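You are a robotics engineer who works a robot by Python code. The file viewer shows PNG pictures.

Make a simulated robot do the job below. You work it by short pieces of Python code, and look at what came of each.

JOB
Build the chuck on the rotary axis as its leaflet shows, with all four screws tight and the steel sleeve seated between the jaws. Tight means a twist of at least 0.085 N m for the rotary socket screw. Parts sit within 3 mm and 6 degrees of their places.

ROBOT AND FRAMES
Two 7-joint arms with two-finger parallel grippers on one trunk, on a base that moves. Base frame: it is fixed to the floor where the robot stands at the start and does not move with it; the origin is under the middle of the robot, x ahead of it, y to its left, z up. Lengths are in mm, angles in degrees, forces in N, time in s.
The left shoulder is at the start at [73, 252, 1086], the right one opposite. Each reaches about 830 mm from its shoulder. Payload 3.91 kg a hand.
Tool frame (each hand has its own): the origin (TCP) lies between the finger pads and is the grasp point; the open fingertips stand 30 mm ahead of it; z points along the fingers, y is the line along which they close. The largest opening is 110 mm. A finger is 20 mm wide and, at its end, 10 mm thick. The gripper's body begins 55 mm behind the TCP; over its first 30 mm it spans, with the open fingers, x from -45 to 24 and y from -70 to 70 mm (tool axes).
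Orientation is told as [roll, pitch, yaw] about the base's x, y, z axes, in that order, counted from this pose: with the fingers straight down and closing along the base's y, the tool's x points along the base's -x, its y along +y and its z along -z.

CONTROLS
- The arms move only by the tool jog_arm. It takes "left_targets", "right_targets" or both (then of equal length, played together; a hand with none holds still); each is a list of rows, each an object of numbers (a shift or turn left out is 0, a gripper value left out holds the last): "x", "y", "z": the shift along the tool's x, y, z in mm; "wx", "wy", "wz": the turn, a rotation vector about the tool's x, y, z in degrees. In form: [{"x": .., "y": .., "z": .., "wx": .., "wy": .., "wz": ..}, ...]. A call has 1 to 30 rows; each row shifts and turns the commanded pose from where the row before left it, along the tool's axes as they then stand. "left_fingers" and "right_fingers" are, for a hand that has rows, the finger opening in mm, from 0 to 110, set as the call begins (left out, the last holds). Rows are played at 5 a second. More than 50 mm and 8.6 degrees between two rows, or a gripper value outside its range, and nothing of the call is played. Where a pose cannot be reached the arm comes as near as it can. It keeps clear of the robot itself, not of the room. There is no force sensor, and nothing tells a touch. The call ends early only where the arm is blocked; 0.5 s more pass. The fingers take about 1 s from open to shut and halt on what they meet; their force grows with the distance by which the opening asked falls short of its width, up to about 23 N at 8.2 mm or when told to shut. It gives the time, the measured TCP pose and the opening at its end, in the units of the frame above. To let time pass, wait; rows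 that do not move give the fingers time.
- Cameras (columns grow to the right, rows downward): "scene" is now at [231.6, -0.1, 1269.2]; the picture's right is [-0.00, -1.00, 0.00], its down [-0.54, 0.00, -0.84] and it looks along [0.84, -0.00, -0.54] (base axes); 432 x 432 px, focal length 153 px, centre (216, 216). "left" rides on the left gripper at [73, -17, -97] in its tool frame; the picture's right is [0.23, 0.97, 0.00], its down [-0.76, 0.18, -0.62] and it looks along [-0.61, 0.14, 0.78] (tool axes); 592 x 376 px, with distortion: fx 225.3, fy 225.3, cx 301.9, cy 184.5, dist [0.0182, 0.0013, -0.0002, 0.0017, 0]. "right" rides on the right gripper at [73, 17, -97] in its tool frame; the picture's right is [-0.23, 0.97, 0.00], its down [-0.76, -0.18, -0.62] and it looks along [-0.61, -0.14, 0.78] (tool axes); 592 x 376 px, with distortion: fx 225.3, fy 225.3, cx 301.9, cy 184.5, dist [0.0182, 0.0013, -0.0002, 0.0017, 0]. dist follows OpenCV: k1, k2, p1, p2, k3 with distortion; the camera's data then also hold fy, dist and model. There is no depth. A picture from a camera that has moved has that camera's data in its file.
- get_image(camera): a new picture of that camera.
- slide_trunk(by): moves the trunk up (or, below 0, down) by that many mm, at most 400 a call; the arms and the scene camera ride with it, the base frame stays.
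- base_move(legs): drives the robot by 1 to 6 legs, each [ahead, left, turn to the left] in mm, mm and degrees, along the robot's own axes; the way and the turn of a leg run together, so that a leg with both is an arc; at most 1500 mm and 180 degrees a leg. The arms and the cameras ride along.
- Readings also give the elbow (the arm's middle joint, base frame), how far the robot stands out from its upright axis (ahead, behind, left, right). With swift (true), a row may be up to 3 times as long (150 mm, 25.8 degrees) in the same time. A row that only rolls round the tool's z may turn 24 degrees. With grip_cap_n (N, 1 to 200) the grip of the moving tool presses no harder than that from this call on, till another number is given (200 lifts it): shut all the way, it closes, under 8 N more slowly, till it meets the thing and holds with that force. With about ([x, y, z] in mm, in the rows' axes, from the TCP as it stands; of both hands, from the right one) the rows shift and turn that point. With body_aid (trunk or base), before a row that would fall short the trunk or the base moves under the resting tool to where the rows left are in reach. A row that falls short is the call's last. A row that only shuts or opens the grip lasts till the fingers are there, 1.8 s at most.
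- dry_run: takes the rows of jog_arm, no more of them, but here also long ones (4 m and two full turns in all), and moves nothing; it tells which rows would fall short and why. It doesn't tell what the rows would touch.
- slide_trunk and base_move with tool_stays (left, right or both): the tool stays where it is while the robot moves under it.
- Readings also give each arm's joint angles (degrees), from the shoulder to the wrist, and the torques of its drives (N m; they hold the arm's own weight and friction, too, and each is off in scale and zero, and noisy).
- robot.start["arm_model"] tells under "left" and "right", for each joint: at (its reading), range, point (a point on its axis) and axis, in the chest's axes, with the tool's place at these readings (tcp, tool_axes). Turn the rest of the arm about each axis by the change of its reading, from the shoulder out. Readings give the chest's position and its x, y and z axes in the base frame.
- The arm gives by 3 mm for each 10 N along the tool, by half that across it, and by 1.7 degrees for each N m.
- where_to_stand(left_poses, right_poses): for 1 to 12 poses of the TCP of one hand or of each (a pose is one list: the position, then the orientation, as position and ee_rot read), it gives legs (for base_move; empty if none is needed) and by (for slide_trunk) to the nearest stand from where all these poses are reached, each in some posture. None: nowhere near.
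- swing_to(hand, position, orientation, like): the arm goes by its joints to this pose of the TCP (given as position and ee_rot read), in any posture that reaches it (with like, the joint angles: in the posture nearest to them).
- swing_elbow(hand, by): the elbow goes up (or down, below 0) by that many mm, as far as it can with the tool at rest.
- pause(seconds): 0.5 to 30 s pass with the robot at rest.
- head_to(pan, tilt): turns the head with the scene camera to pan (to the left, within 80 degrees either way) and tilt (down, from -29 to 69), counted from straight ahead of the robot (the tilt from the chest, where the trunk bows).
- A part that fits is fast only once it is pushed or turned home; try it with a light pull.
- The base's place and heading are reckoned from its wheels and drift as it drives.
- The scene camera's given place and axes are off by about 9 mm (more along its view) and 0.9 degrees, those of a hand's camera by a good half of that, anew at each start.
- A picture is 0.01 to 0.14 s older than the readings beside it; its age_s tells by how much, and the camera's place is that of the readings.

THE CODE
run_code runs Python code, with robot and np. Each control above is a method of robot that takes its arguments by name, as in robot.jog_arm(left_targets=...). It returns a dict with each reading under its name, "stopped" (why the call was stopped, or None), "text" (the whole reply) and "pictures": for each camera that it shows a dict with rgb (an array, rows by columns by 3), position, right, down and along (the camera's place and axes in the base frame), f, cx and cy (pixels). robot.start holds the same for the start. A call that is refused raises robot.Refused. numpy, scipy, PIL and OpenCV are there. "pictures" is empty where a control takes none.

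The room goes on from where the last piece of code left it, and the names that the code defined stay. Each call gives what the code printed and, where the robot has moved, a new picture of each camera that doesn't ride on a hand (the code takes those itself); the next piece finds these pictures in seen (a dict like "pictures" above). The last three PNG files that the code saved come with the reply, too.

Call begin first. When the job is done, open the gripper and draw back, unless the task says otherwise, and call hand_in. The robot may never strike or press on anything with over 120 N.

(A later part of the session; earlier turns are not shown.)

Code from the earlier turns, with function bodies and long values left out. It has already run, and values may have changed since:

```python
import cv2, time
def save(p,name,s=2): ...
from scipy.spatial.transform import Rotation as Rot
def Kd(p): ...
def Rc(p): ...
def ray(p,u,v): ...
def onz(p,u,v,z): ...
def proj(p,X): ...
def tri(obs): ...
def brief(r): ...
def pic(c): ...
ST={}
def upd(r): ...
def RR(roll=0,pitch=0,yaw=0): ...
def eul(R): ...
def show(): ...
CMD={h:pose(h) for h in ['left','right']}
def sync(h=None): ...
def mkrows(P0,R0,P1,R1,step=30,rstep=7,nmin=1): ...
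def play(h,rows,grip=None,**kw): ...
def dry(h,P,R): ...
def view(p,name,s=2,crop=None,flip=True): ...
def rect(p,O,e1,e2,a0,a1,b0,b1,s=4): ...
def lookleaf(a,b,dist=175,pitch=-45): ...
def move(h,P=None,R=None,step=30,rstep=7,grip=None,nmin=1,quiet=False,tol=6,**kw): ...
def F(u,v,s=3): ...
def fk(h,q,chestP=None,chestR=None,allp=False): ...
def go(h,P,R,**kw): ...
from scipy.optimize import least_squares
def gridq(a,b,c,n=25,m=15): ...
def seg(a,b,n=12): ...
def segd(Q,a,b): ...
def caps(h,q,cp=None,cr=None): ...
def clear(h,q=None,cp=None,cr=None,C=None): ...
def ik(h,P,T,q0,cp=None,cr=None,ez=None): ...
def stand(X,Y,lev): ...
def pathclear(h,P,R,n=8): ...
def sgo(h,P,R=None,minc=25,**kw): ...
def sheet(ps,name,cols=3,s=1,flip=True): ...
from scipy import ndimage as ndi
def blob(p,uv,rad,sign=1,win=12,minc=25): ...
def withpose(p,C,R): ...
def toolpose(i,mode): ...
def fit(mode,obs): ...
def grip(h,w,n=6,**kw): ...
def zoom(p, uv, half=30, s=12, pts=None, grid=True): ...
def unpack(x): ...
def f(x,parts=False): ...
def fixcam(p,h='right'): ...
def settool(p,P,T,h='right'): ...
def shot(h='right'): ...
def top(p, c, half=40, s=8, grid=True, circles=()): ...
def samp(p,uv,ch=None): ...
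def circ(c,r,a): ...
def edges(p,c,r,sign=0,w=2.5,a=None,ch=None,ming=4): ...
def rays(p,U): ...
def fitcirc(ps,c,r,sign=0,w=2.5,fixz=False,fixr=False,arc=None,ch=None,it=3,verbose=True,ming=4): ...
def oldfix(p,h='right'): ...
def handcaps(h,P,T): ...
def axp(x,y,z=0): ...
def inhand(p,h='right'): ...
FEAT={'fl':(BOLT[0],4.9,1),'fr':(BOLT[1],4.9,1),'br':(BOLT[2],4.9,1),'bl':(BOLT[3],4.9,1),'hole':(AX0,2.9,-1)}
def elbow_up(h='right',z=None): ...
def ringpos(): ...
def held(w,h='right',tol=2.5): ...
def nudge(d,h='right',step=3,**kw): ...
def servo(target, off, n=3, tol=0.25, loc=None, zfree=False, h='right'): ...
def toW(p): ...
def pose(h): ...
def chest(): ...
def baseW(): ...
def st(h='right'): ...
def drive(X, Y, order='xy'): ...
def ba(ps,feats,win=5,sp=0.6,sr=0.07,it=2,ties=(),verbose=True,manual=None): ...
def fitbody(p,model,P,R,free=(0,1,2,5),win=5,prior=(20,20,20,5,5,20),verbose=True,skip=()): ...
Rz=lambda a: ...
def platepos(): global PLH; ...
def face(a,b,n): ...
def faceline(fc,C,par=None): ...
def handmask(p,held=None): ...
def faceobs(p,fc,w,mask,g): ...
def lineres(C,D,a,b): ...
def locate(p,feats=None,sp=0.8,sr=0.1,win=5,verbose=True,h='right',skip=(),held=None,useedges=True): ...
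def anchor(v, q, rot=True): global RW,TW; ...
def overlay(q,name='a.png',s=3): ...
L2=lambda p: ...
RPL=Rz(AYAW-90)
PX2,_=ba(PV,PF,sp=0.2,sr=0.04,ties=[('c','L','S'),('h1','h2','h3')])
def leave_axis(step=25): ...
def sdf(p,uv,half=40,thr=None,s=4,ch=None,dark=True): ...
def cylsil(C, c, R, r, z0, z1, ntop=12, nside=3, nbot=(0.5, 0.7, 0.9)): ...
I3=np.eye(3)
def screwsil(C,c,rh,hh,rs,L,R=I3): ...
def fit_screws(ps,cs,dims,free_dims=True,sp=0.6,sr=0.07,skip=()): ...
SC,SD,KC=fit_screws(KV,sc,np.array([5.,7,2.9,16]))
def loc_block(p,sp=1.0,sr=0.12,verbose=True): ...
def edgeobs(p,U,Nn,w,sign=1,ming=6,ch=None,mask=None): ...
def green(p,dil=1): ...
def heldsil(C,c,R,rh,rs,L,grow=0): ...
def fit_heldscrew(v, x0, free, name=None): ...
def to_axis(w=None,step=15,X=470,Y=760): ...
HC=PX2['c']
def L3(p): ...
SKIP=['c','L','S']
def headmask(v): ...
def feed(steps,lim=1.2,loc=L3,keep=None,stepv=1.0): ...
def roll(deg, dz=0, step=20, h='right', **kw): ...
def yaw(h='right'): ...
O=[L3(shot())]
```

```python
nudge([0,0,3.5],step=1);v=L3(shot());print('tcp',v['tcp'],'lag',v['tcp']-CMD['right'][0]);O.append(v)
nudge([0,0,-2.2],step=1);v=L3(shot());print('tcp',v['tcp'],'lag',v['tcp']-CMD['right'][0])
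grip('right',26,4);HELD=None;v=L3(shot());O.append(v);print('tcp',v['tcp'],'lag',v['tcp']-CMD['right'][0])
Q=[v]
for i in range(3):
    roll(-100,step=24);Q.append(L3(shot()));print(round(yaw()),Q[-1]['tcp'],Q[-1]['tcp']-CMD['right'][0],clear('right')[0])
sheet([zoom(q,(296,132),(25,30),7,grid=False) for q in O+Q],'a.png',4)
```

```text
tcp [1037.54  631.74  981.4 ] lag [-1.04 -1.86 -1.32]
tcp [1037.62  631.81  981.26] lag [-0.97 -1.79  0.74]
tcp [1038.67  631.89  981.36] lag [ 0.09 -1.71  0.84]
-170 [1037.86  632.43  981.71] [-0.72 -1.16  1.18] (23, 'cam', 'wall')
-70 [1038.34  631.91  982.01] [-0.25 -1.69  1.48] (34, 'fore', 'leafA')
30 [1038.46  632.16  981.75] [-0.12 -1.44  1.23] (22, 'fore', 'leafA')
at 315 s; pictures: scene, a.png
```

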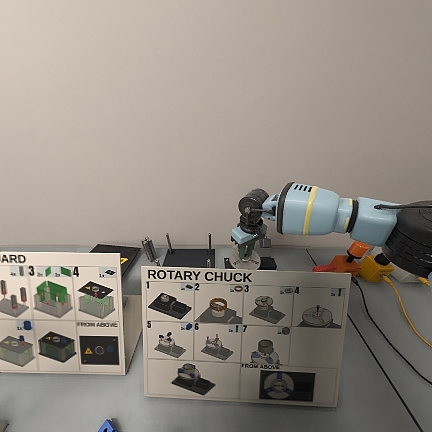

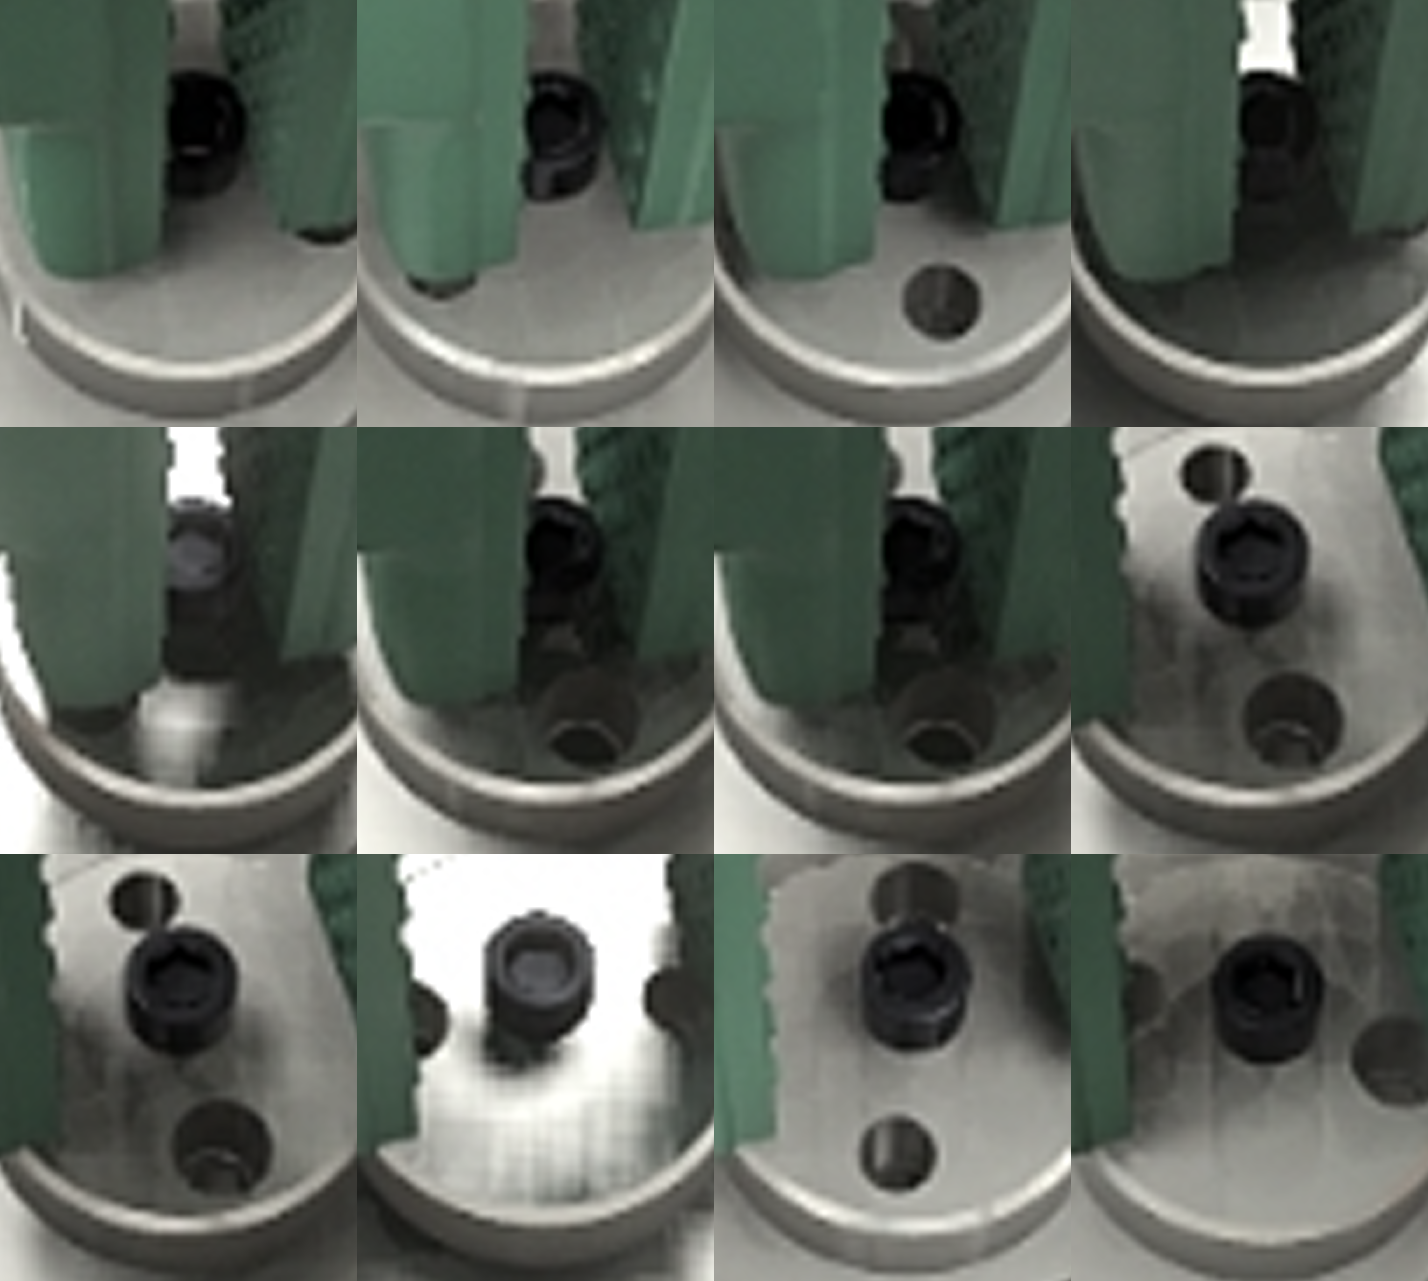

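```python
upd(robot.swing_elbow(hand='right',by=90));st()
def fit_head(ps,c0,free=(0,1,2),rh=4.6,hh=5.5,verbose=True,w0=3,ch=None):
    x=np.r_[c0,rh,hh].astype(float);free=list(free);x0=x.copy()
    sil=lambda C,x,g=0:cylsil(C,x[:3],I3,x[3]+g,-x[4],0,ntop=16,nside=2,nbot=(0.55,0.7,0.85))
    for w_ in (w0,1.5):
        Ob=[]
        for p in ps:
            U=proj(p,sil(p['position'],x));Nn=proj(p,sil(p['position'],x,0.1))-U;Nn/=np.linalg.norm(Nn,axis=1)[:,None]
            E,ok=edgeobs(p,U,Nn,w_,1,8,ch=ch);m=green(p,1);ok&=~m[(E+Nn*1.5)[:,1].round().astype(int),(E+Nn*1.5)[:,0].round().astype(int)];Ob.append((p,E,Nn,ok))
        def f(y):
            z=x.copy();z[free]=y;return np.concatenate([((proj(p,sil(p['position'],z))-E)*Nn).sum(1)[ok]/0.25 for p,E,Nn,ok in Ob]+[(y-x0[free])/5])
        s=least_squares(f,x[free],loss='cauchy');x[free]=s.x
    if verbose: print('head',x,'n',len(s.fun),'mad',(np.median(np.abs(s.fun))*0.25).round(2))
    return x
hx=fit_head(Q,[HC[0],HC[1],957],free=(0,1,2,3,4))
for p in Q: fit_head([p],hx[:3],free=(2,),rh=hx[3],hh=hx[4])
```

```text
elbow [ 830.9   461.95 1317.8 ] q [131.6, 8.5, -138.6, 75.5, -50.4, 57.6, -165.4] [(55, 'body', 'wall'), (61, 'body', 'wall'), (64, 'wrist', 'wall')]
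head [1037.68  631.5   956.73    4.76    5.41] n 108 mad 0.15
head [1037.68  631.5   956.66    4.76    5.41] n 27 mad 0.08
head [1037.68  631.5   957.75    4.76    5.41] n 27 mad 0.09
head [1037.68  631.5   956.35    4.76    5.41] n 27 mad 0.14
head [1037.68  631.5   956.81    4.76    5.41] n 27 mad 0.1
at 317 s; pictures: scene
```

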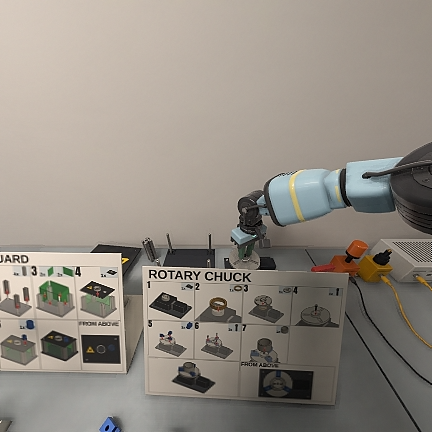

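```python
def torq(n=1,h='right'):
    out=[ST[h+'_joint torques'][6]]
    for i in range(n-1): upd(robot.pause(seconds=0.5));out.append(ST[h+'_joint torques'][6])
    return np.array(out)
def keep_elbow(minc=42):
    c=[x for x in clear('right') if x[1].startswith('fore') or x[1]=='upper']
    if (c and c[0][0]<minc) or ST['right_joint angles'][2]>-118: upd(robot.swing_elbow(hand='right',by=90))
def backroll(deg):
    n=int(np.ceil(deg/100))
    for i in range(n): roll(-deg/n,step=24);keep_elbow()
print('free torque',torq(6))
v=servo([hx[0],hx[1],981.8],[0,0,0],3,loc=L3)
grip('right',0,5);O=[L3(shot())];print(O[0]['tcp'],ST['right_grip_width'])
for i in range(5):
    nudge([0,0,-0.3]);er=roll(60,step=15);keep_elbow();v=L3(shot());O.append(v)
    print(round(yaw()),'tcp',v['tcp'],'lag',v['tcp']-CMD['right'][0],'rot err',er,'grip',ST['right_grip_width'],'t7',torq(3),clear('right')[0])
grip('right',26,4);Q=[L3(shot())]
for i in range(3): backroll(100);Q.append(L3(shot()))
st();hx=fit_head([Q[0],Q[2],Q[3]],hx[:3]-[0,0,1.4],rh=4.76,hh=5.4)
sheet([zoom(q,(296,132),(25,30),7,grid=False) for q in O+Q],'a.png',5)
```

```text
free torque [-0.07 -0.1  -0.1  -0.1  -0.09 -0.1 ]
   point [1037.92  631.99  982.07] error [-0.24 -0.49 -0.27]
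   point [1038.    631.07  982.08] error [-0.32  0.43 -0.28]
   point [1037.71  631.11  981.24] error [-0.02  0.39  0.56]
[1037.53  631.55  981.11] 8.5
-30 tcp [1037.78  631.71  980.94] lag [-0.25 -1.83  1.27] rot err [-0.22  0.01  0.  ] grip 8.5 t7 [-0.07 -0.11 -0.13] (56, 'body', 'wall')
-90 tcp [1037.69  631.78  980.91] lag [-0.33 -1.76  1.53] rot err [-0.2 -0.1 -0.2] grip 8.5 t7 [-0.08 -0.15 -0.11] (46, 'body', 'wall')
-150 tcp [1036.74  631.87  980.58] lag [-1.28 -1.67  1.5 ] rot err [-0.12 -0.19 -0.3 ] grip 8.5 t7 [-0.09 -0.1  -0.13] (22, 'cam', 'wall')
150 tcp [1037.3   631.76  980.26] lag [-0.73 -1.78  1.49] rot err [ 0.   0.  -0.1] grip 8.5 t7 [-0.08 -0.08 -0.1 ] (45, 'cam', 'wall')
90 tcp [1037.74  631.61  979.71] lag [-0.28 -1.93  1.24] rot err [ 0.   0.  -0.3] grip 8.5 t7 [-0.07 -0.1  -0.13] (46, 'body', 'wall')
  elbow [ 826.54  480.29 1334.1 ] q [135.0, 4.2, -146.5, 75.8, -40.8, 53.2, -170.1] [(56, 'body', 'wall'), (61, 'body', 'wall'), (64, 'wrist', 'wall')]
head [1038.02  632.06  955.4     4.76    5.4 ] n 79 mad 0.21
at 344 s; pictures: scene, a.png
```

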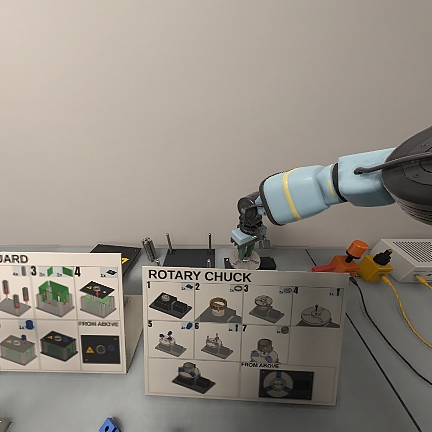

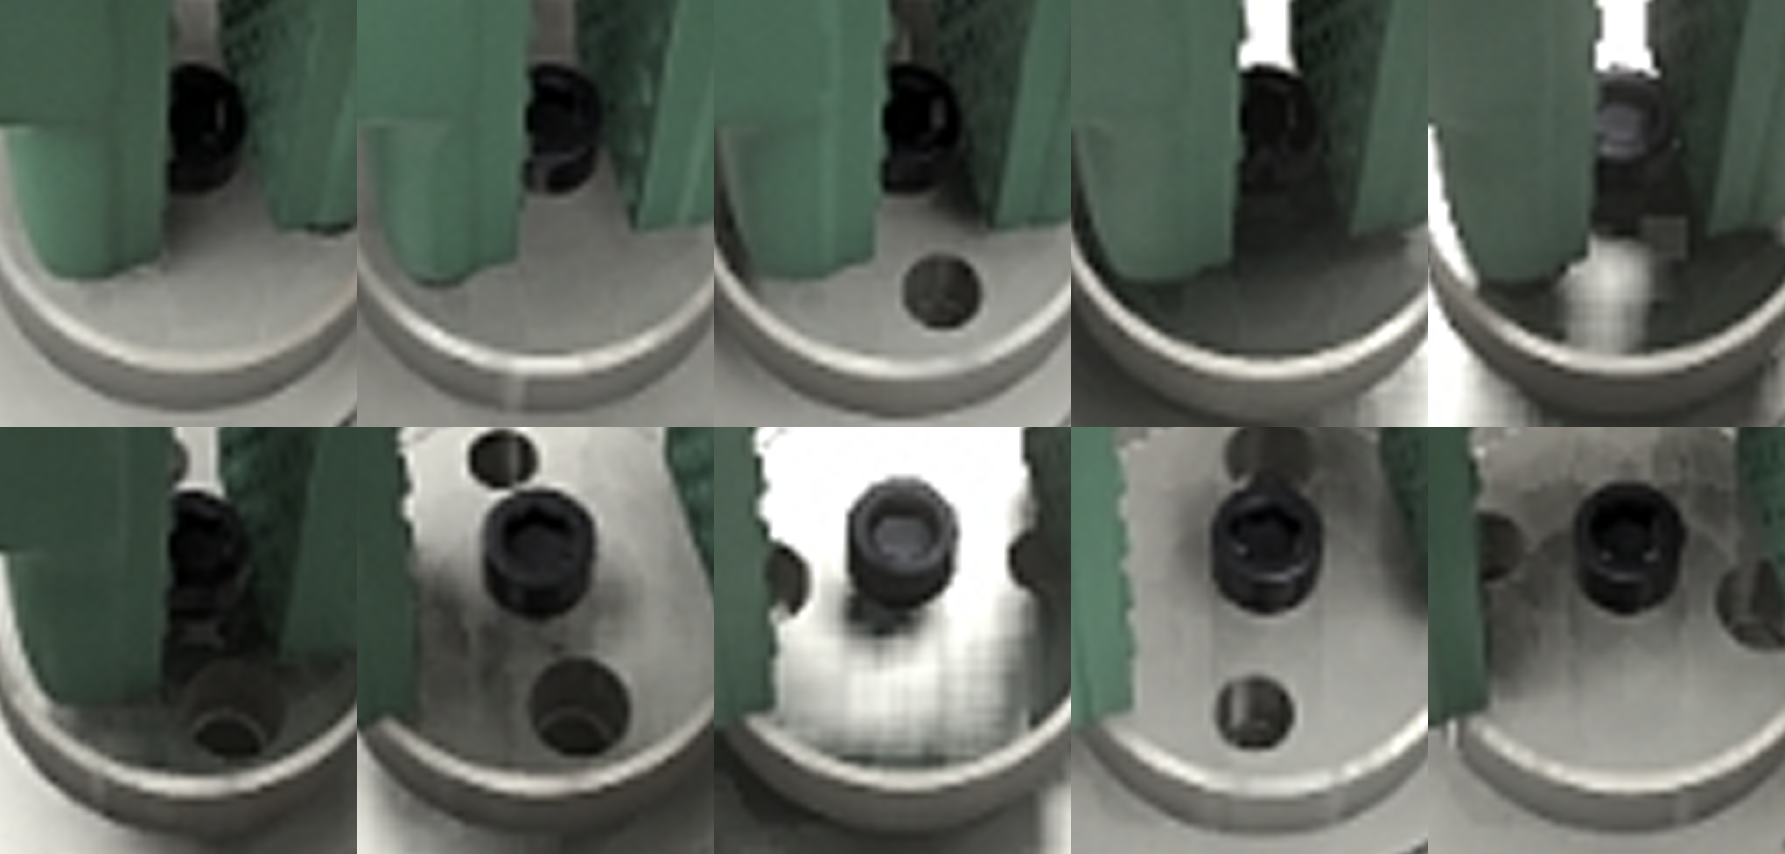

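```python
v=servo([HC[0],HC[1],980.6],[0,0,0],3,loc=L3)
grip('right',0,5);O=[L3(shot())];print(O[0]['tcp'],ST['right_grip_width'],torq(3))
for i in range(10):
    nudge([0,0,-0.12]);er=roll(30,step=10);t=torq(3);keep_elbow();v=L3(shot());O.append(v)
    print(round(yaw()),'tcp',v['tcp'],'lag',v['tcp']-CMD['right'][0],'rot err',er[2].round(1),'grip',ST['right_grip_width'],'t7',t,clear('right')[0])
    if abs(t.mean()+0.1)>0.2: break
sheet([zoom(q,(296,132),(18,22),8,grid=False) for q in O],'a.png',6)
```

```text
point [1037.23  632.87  978.74] error [ 0.68 -1.06  1.86]
   point [1038.17  631.25  980.51] error [-0.25  0.57  0.09]
   point [1037.64  631.58  979.25] error [0.28 0.23 1.35]
[1038.41  632.75  980.98] 8.6 [-0.1  -0.07 -0.13]
0 tcp [1039.12  631.58  981.  ] lag [ 0.66 -1.48  0.69] rot err -0.3 grip 8.6 t7 [-0.11 -0.12 -0.11] (65, 'fore', 'leafA')
-30 tcp [1038.81  630.71  981.14] lag [ 0.36 -2.34  0.96] rot err 0.1 grip 8.6 t7 [-0.13 -0.12 -0.11] (53, 'body', 'wall')
-60 tcp [1037.82  630.85  981.23] lag [-0.64 -2.2   1.17] rot err -0.4 grip 8.6 t7 [-0.12 -0.1  -0.12] (44, 'body', 'wall')
-90 tcp [1038.4   630.2   981.04] lag [-0.05 -2.85  1.1 ] rot err -0.2 grip 8.6 t7 [-0.11 -0.13 -0.11] (46, 'body', 'wall')
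-120 tcp [1036.5   630.1   980.79] lag [-1.95 -2.96  0.97] rot err 0.1 grip 8.6 t7 [-0.08 -0.11 -0.12] (36, 'cam', 'wall')
-150 tcp [1035.95  631.62  980.85] lag [-2.51 -1.43  1.14] rot err 0.0 grip 8.6 t7 [-0.07 -0.11 -0.11] (21, 'cam', 'wall')
-180 tcp [1037.23  632.67  980.91] lag [-1.22 -0.39  1.33] rot err 0.0 grip 8.5 t7 [-0.06 -0.06 -0.09] (30, 'cam', 'wall')
150 tcp [1036.21  632.34  979.72] lag [-2.25 -0.71  0.26] rot err 0.2 grip 8.5 t7 [-0.04 -0.12 -0.14] (44, 'cam', 'wall')
120 tcp [1036.84  633.3   983.36] lag [-1.61  0.25  4.02] rot err -0.1 grip 8.5 t7 [-0.09 -0.1  -0.07] (53, 'wrist', 'wall')
90 tcp [1037.69  632.96  981.12] lag [-0.76 -0.09  1.9 ] rot err -0.1 grip 8.5 t7 [-0.1  -0.12 -0.09] (47, 'body', 'wall')
at 372 s; pictures: scene, a.png
```

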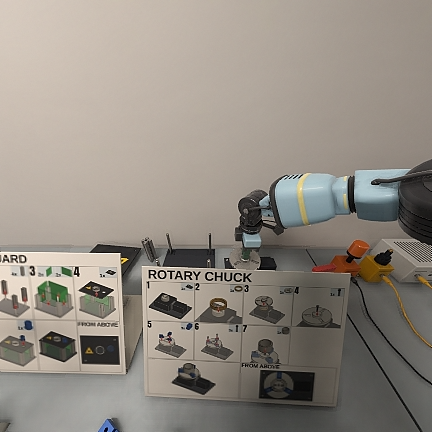

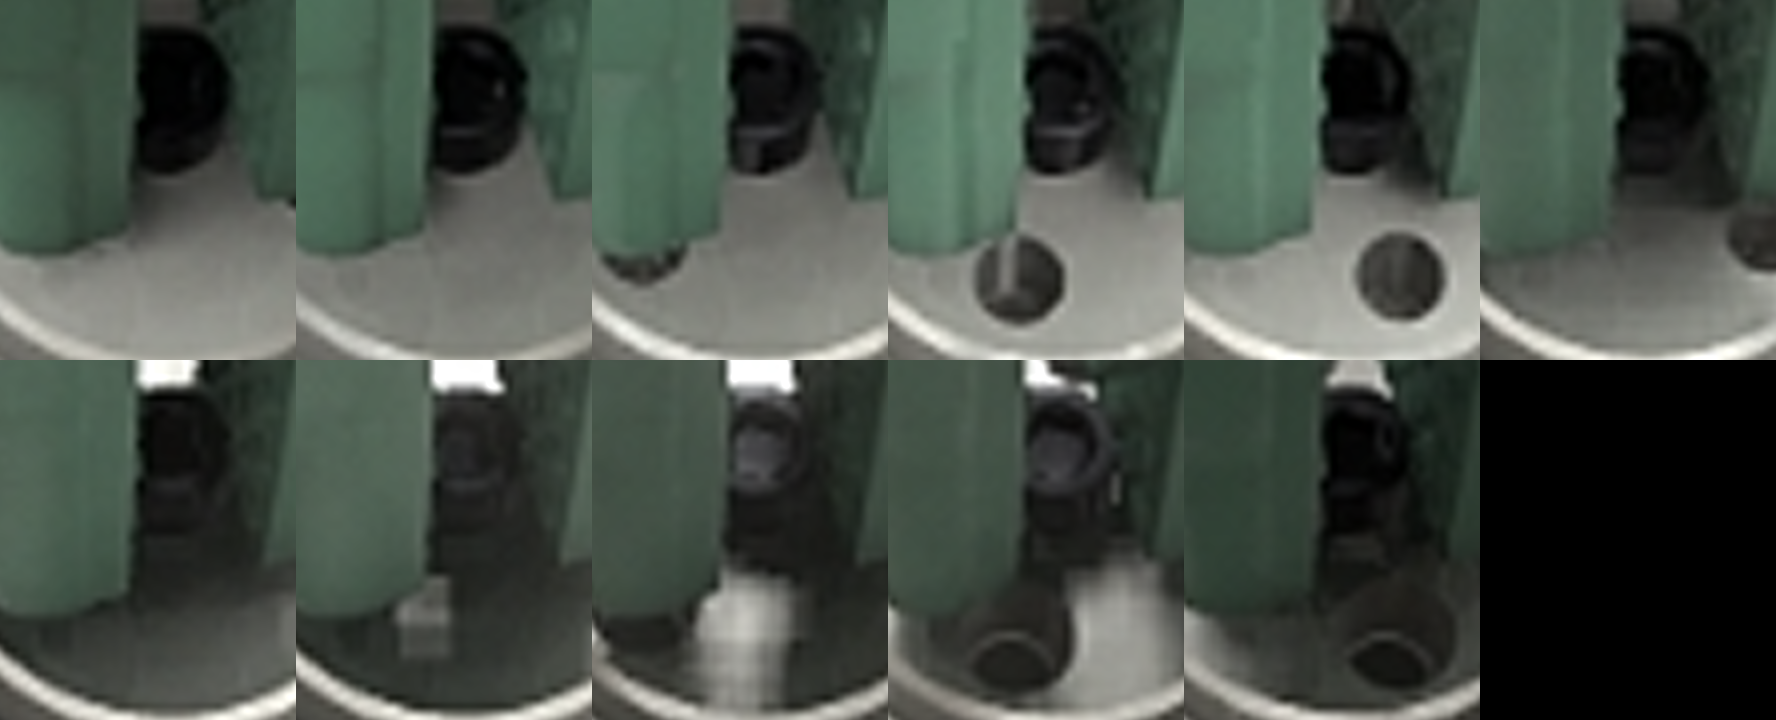

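```python
grip('right',26,4)
BO={k:FEAT[k] for k in ('fl','fr','br','bl')}
LB_=lambda p,vb=True:locate(p,feats=BO,sp=1.5,sr=0.12,win=4,verbose=vb)
nudge([0,0,25],step=10);Q=[]
for i in range(3): backroll(100);Q.append(LB_(shot()))
sgo('right',[1030,640,1005],RR(0,0,-10),quiet=True);Q.append(LB_(shot()))
PF={n:(PX2[n],FEAT[n][1],-1) for n in ('L','S','h1','h2','h3')}
PX3,_=ba(Q,PF,sp=0.2,sr=0.04,win=4,ties=[('L','S'),('h1','h2','h3')])
for n in PX3: print(n,PX3[n]-PX2[n])
hx=fit_head(Q[1:],[HC[0],HC[1],954.5],rh=4.76,hh=5.4)
sheet([top(p,axp(0,0,11),65,4.5) for p in Q],'a.png',2,flip=False)
```

```text
locate ['fr', 'bl'] edges [12, 5, 8, 25, 25] corr [-0.27  0.3  -0.05 -0.35 -0.04 -0.01] sd [0.35 0.39 0.24] maxres 0.76 tcp [1038.35  632.54 1005.74] tcp-cmd [-0.11 -0.51  1.52]
locate ['fl', 'bl'] edges [6, 6, 3] corr [-0.33 -0.27 -0.13 -0.    0.01  0.14] sd [0.31 0.27 0.37] maxres 0.07 tcp [1037.64  630.91 1004.39] tcp-cmd [-0.81 -2.14  0.16]
locate ['fl', 'br'] edges [4, 10, 7, 5, 28, 23] corr [-0.31 -0.71 -0.05 -0.05 -0.01 -0.02] sd [0.29 0.32 0.18] maxres 0.17 tcp [1038.78  631.93 1006.25] tcp-cmd [ 0.32 -1.12  2.03]
locate ['fl', 'fr'] edges [31, 19, 9, 25, 25] corr [ 0.44 -0.74  0.85  0.07 -0.06  0.01] sd [0.29 0.23 0.16] maxres 0.04 tcp [1030.29  637.38 1005.58] tcp-cmd [ 0.29 -2.62  0.58]
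L [1038.8   619.25  948.56] views [2]
S [1037.44  644.09  948.56] views [0, 1, 3]
h1 [1080.63  634.38  934.46] views [0, 1, 2, 3]
h2 [1018.94  593.36  934.46] views [0, 2, 3]
h3 [1014.21  666.91  934.45] views [1, 2, 3]
rms px 0.192121468906885
L [0.62 0.05 0.11]
S [-0.15 -0.11  0.12]
h1 [-0.15  1.45  0.19]
h2 [ 1.39 -0.88  0.2 ]
h3 [-1.35 -1.35  0.19]
head [1037.94  631.47  955.44    4.76    5.4 ] n 81 mad 0.1
at 385 s; pictures: scene, a.png
```

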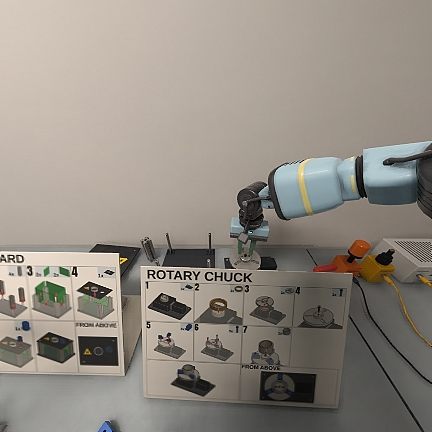

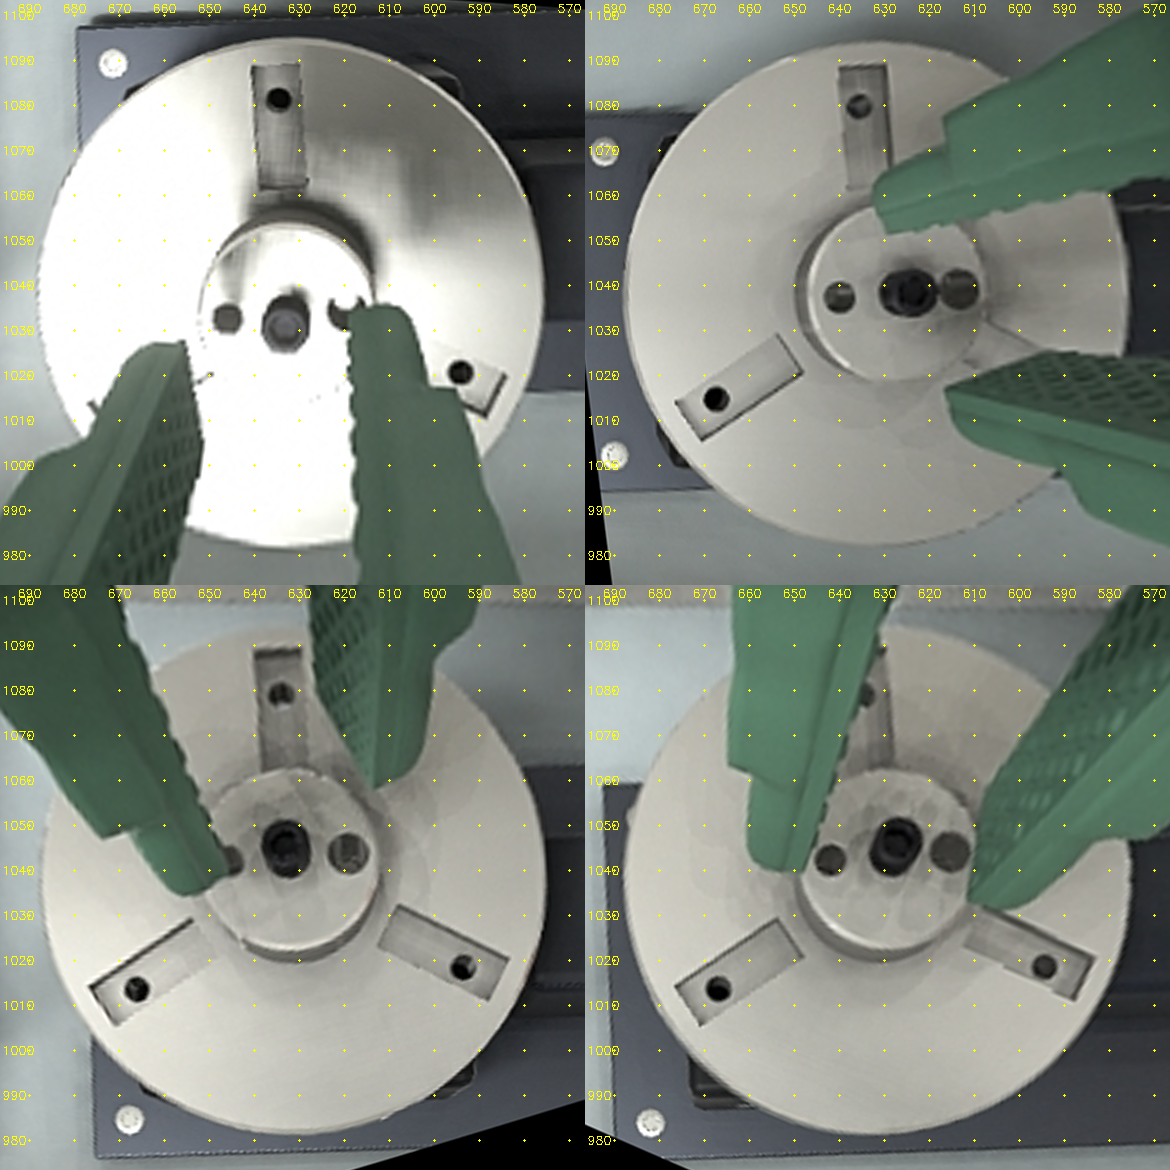

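```python
def enh(im,lo=None,hi=None):
    g=im.astype(float).mean(2);h,w=g.shape;c=g[int(h*.3):int(h*.7),int(w*.3):int(w*.7)]
    lo=np.percentile(c,0.5) if lo is None else lo;hi=max(np.percentile(c,97),lo+15) if hi is None else hi
    g=np.clip((g-lo)/(hi-lo)*0.8,0,1)**0.7*255;return np.dstack([g]*3).astype(np.uint8)
sheet([enh(top(inhand(q),[0,0,-25],7,20,grid=False)) for q in O],'a.png',6,flip=False)
sheet([enh(top(q,[hx[0],hx[1],955.6],7,20,grid=False)) for q in Q],'b.png',4,flip=False)
```

```text
at 385 s; pictures: a.png, b.png
```

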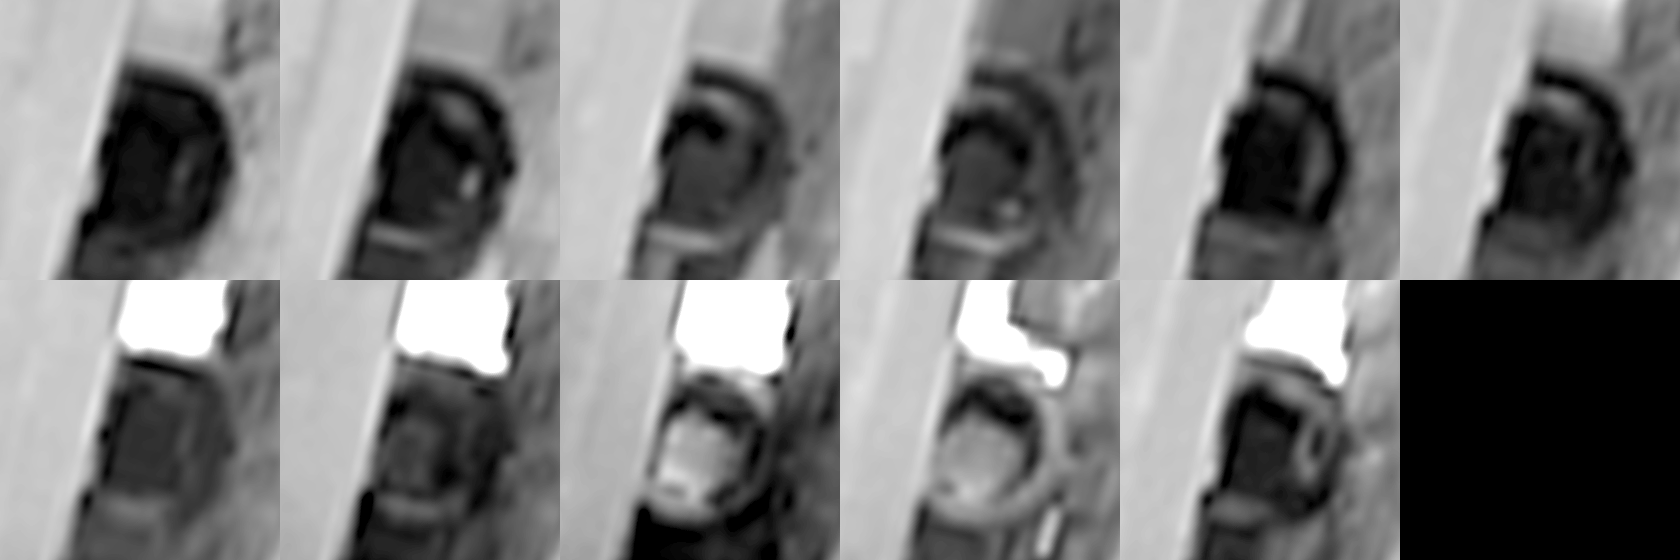

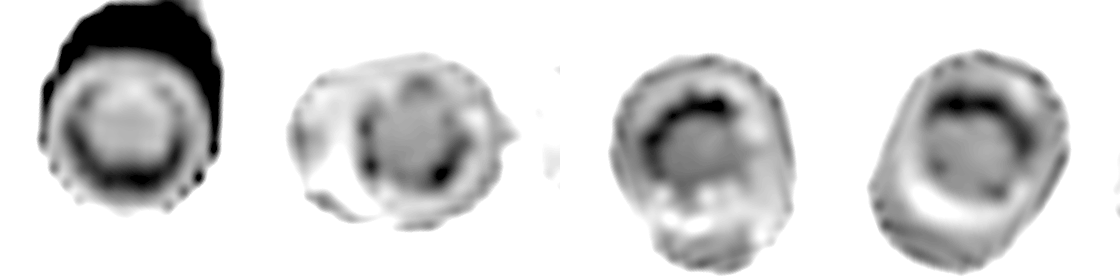

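```python
def plate_yaw(v,vb=False):
    P,R=fitbody(v,{k:(RPL.T@(PX2[k]-HC),FEAT[k][1],-1) for k in ('h1','h2','h3','L','S')},HC,RPL@Rz(1),free=(0,1,5),verbose=vb,win=4)
    return P,Rot.from_matrix(R@RPL.T).as_rotvec(degrees=True)[2]
grip('right',52);sgo('right',[1038,633,990],RR(0,0,0),quiet=True);keep_elbow(60)
v=servo([HC[0],HC[1],970],[0,0,0],3,loc=lambda p:LB_(p,False));print(plate_yaw(v,True))
grip('right',0,5);v=LB_(shot());print(plate_yaw(v),torq(2))
roll(2.0,step=0.5);v=LB_(shot());print(plate_yaw(v),torq(2),eul(v['T']))
```

```text
point [1038.67  630.95  991.87] error [ -0.75   0.86 -21.87]
   point [1037.72  632.53  969.64] error [ 0.2  -0.71  0.36]
   point [1038.02  631.47  970.37] error [-0.11  0.35 -0.37]
body ['h1', 'h2', 'h3', 'S'] [1038.05  631.43  948.45] [  0.     0.   -85.82] res 0.15
(array([1038.05,  631.43,  948.45]), np.float64(2.345307644935987))
locate ['fl', 'fr', 'br'] edges [27, 9, 10, 27, 23] corr [-0.71 -0.77  0.37  0.02  0.08  0.01] sd [0.2  0.17 0.11] maxres 0.11 tcp [1037.93  631.4   970.41] tcp-cmd [ 0.49 -1.75  1.92]
(array([1038.07,  631.44,  948.45]), np.float64(2.3076323667949126)) [-0.09 -0.12]
locate ['fl', 'fr', 'br'] edges [24, 9, 10, 26, 22] corr [-0.46 -0.64  1.07  0.04  0.04  0.14] sd [0.19 0.17 0.13] maxres 0.14 tcp [1037.88  631.37  970.43] tcp-cmd [ 0.44 -1.78  1.94]
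(array([1037.99,  631.36,  948.45]), np.float64(0.5066931654349781)) [-0.08 -0.1 ] [-0.06 -0.22 -1.82]
at 394 s; pictures: scene
```

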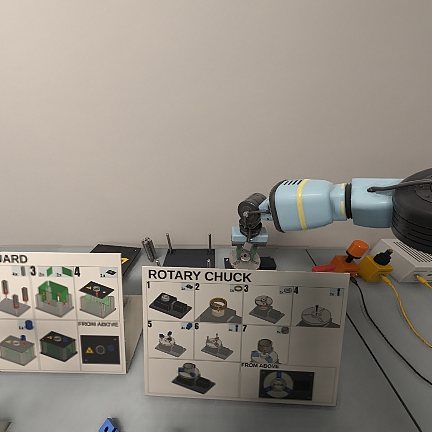

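```python
grip('right',52);nudge([0,0,40],step=15);v=LB_(shot());print(plate_yaw(v))
def set_plate(v):
    P,a=plate_yaw(v)
    for n in ('L','S','h1','h2','h3'): FEAT[n]=(P+Rz(a)@(PX2[n]-HC),FEAT[n][1],-1)
FEAT.pop('c',None);set_plate(v)
def to_block(Y=1400):
    leave_axis();drive(265,Y,'xy');sync()
    sgo('right',[650,1275,1080],RR(0,0,0),quiet=True);v=shot();q=loc_block(v,sp=8,sr=0.1)
    q=loc_block(settool(v,q['tcp'],q['T']),sp=2,sr=0.1);anchor(v,q,rot=False);return q
q=to_block();view(q,'a.png',2)
```

```text
locate ['fr', 'br'] edges [26, 14, 10, 26, 27] corr [-0.47  0.02  1.36  0.03 -0.01  0.06] sd [0.3  0.29 0.16] maxres 0.1 tcp [1038.52  631.26 1010.68] tcp-cmd [ 1.08 -1.89  2.19]
(array([1038.18,  631.47,  948.45]), np.float64(0.35452623041478815))
  elbow [ 735.26  343.84 1412.7 ] q [154.8, 30.6, -113.1, 96.5, -51.8, 89.5, -112.8] [(160, 'body', 'leafA'), (172, 'body', 'leafA'), (177, 'body', 'leafA')]
base [ 260.73 1411.6 ] -0.9 right-cmd [ 2.47 -2.62 -0.3 ]
block [1, 2, 3] [0] corr [-0.38 -1.06 -0.38  0.01  0.05  0.06] mad 0.42 tcp [ 649.44 1271.8  1080.76]
block [1, 2, 3] [0] corr [ 0.16 -0.04 -0.12  0.01  0.04  0.04] mad 0.39 tcp [ 649.59 1271.77 1080.64]
anchored by [-0.22 -1.1   0.  ] 0
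at 410 s; pictures: scene, a.png
```

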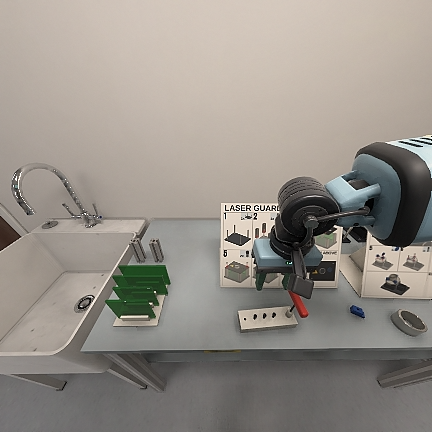

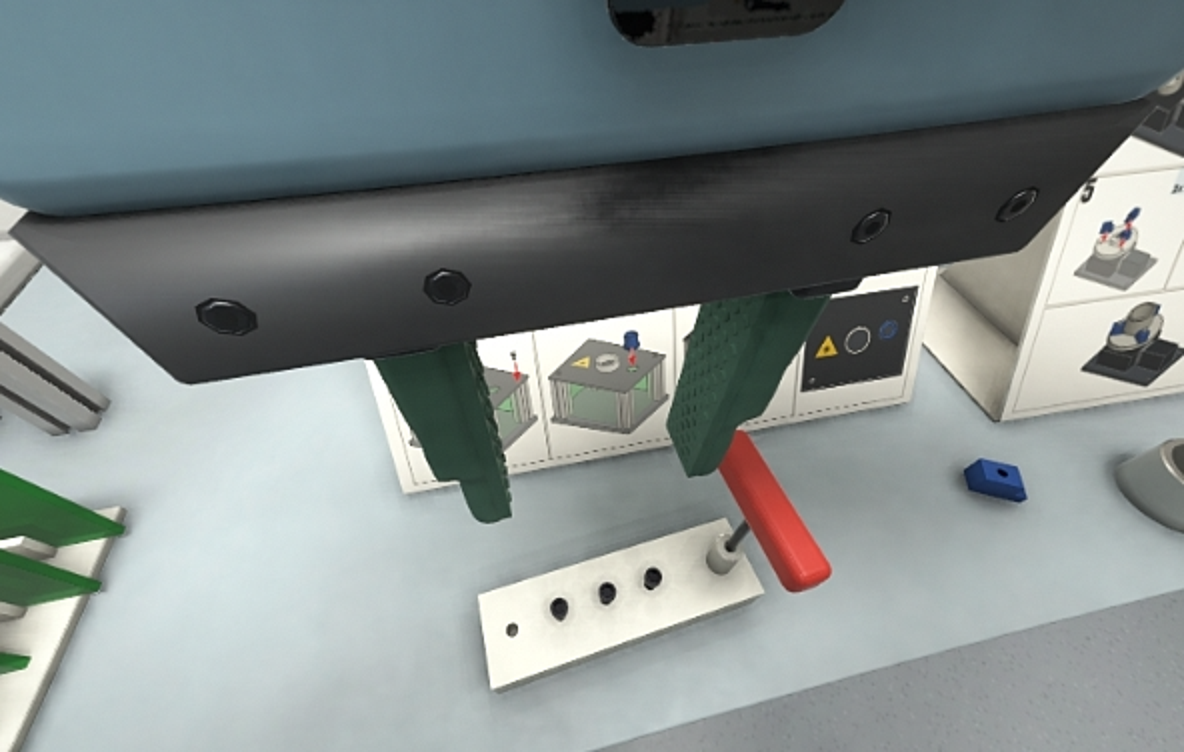

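```python
def drive(X,Y,order='xy'):
    b0,h0=baseW();d=np.array([X,Y])-b0
    Rb=Rot.from_euler('z',h0,degrees=True).as_matrix()[:2,:2].T
    parts={'x':[d[0],0],'y':[0,d[1]],'d':d};legs=[]
    for k in order:
        v=Rb@np.array(parts[k])
        if np.linalg.norm(v)>3: legs.append([float(v[0]),float(v[1]),0])
    if abs(h0)>0.8: legs[-1][2]=float(-h0)
    r=upd(robot.base_move(legs=legs));b1,h1=baseW()
    if r['stopped']: print('BASE STOPPED',r['text'])
    sync();print('base',b1,round(h1,2))
grip('right',60)
HV=[q]
for P,e in [([655,1200,1040],(0,0,-86)),([640,1230,1040],(0,0,-40)),([660,1130,1040],(0,0,4)),([653,1187,1030],(0,0,40)),([653,1187,1030],(0,0,4))]:
    sgo('right',P,RR(*e),quiet=True,minc=20);HV.append(loc_block(shot()))
sheet(HV,'a.png',2,1.5)
```

```text
block [2, 3] [] corr [ 1.57  0.63 -1.05  0.    0.02  0.05] mad 0.45 tcp [ 656.46 1198.57 1038.32]
block [1, 2, 3] [] corr [ 1.12 -0.13 -0.47 -0.01 -0.04  0.04] mad 0.29 tcp [ 640.48 1228.63 1039.15]
block [1, 2, 3] [] corr [ 1.14  0.44  1.79 -0.08  0.   -0.07] mad 0.58 tcp [ 659.98 1128.5  1041.23]
block [1] [0] corr [-0.   -0.04  1.5  -0.02  0.02  0.01] mad 0.77 tcp [ 654.41 1185.68 1031.57]
block [1, 2, 3] [0] corr [ 0.1   0.93  0.44 -0.11  0.06  0.  ] mad 0.64 tcp [ 654.63 1186.27 1030.29]
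at 422 s; pictures: scene, a.png
```

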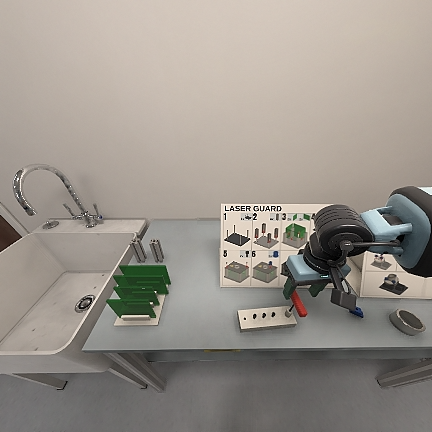

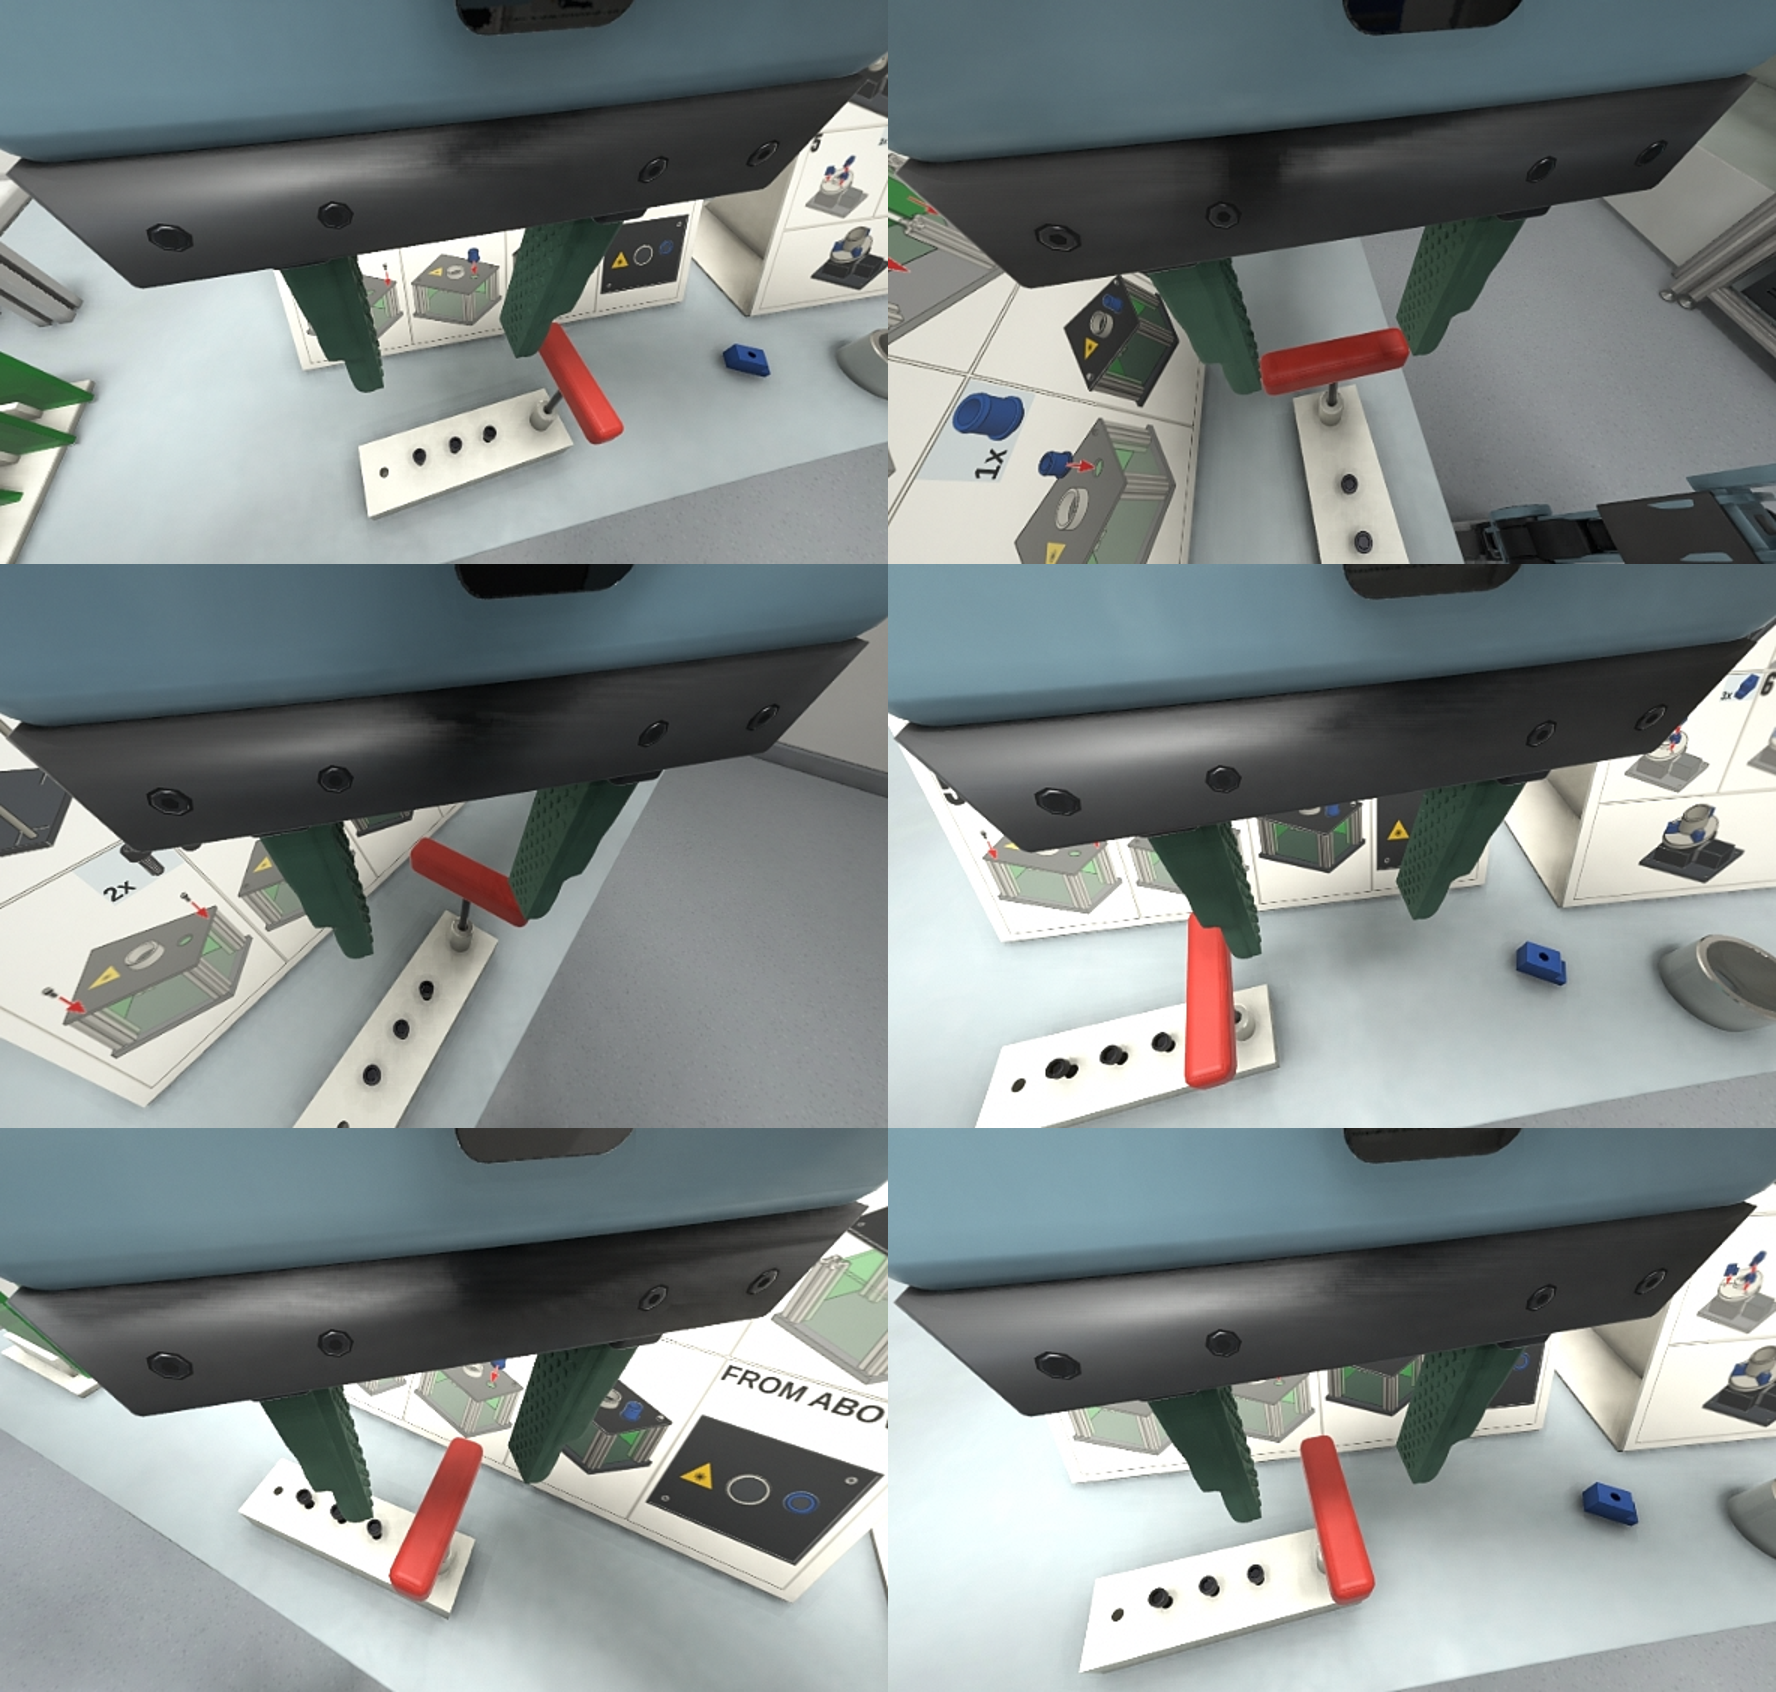

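```python
def contour(p,score,thr,near,occl=None,n=80,s=4,minarea=40):
    # sub-pixel outline of the coloured region nearest to the pixel 'near'
    lab,k=ndi.label(score>thr);best=None
    for i in range(1,k+1):
        yy,xx=np.nonzero(lab==i)
        if len(yy)<minarea: continue
        d=np.hypot(xx-near[0],yy-near[1]).min()
        if best is None or d<best[0]: best=(d,i)
    if best is None or best[0]>25: return np.zeros((0,2))
    m=ndi.binary_dilation(ndi.binary_fill_holes(lab==best[1]),iterations=2)
    sc=np.where(ndi.binary_erosion(m,iterations=4),np.maximum(score,thr*2),score)*m
    G=cv2.resize(sc.astype('f4'),None,fx=s,fy=s,interpolation=cv2.INTER_LINEAR)
    cs,_=cv2.findContours((G>thr).astype(np.uint8),cv2.RETR_EXTERNAL,cv2.CHAIN_APPROX_NONE);c=max(cs,key=len)[:,0].astype(float)
    U=(c+0.5)/s-0.5;U=U[np.linspace(0,len(U)-1,n).astype(int)]
    occl=handmask(p) if occl is None else occl
    ok=~occl[U[:,1].round().astype(int).clip(0,375),U[:,0].round().astype(int).clip(0,591)]&(U[:,1]>2)&(U[:,0]>2)&(U[:,0]<589)
    return U[ok]
def sdbox(Q,half,r):
    q=np.abs(Q)-(np.array(half)-r);return np.linalg.norm(np.maximum(q,0),axis=-1)+np.minimum(q.max(-1),0)-r
def raymin(C,D,P,R,fn,span=45,n=181):
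    D=D/np.linalg.norm(D,axis=1)[:,None];t0=D@(P-C);t=t0[:,None]+np.linspace(-span,span,n)
    Q=(C+D[:,None]*t[...,None]-P)@R;return fn(Q).min(1)
def redness(p):
    im=p['rgb'].astype(float);return im[...,0]-(im[...,1]+im[...,2])/2
def fit_handle(ps,x0,free):
    # x: centre(3), rotvec(3, deg), half sizes(3), radius
    x=np.array(x0,float);Ob=[(p['position'],rays(p,U)) for p in ps for U in [contour(p,redness(p),55,proj(p,x[:3])[0])] if len(U)]
    def f(y):
        z=x.copy();z[free]=y;R=Rot.from_rotvec(z[3:6],degrees=True).as_matrix()
        return np.concatenate([raymin(C,D,z[:3],R,lambda Q:sdbox(Q,z[6:9],z[9])) for C,D in Ob]+[(y-x[free])*0.02])
    s=least_squares(f,x[free],loss='soft_l1',f_scale=0.3,diff_step=1e-5);x[free]=s.x;print('handle',x,'mad',np.median(np.abs(s.fun)).round(2),len(s.fun));return x
KX=fit_handle(HV,[653,1187,974,0.01,0.01,4,35,7.5,8,3],list(range(10)))
sheet([top(p,[652,1186,z],16,12) for z in (904,910) for p in (HV[0],HV[1],HV[2],KC[3])],'a.png',4,flip=False)
```

```text
handle [ 652.85 1186.21  974.14   -1.69    0.9     3.6    37.85    8.76    8.8     5.2 ] mad 0.23 444
at 422 s; pictures: a.png
```

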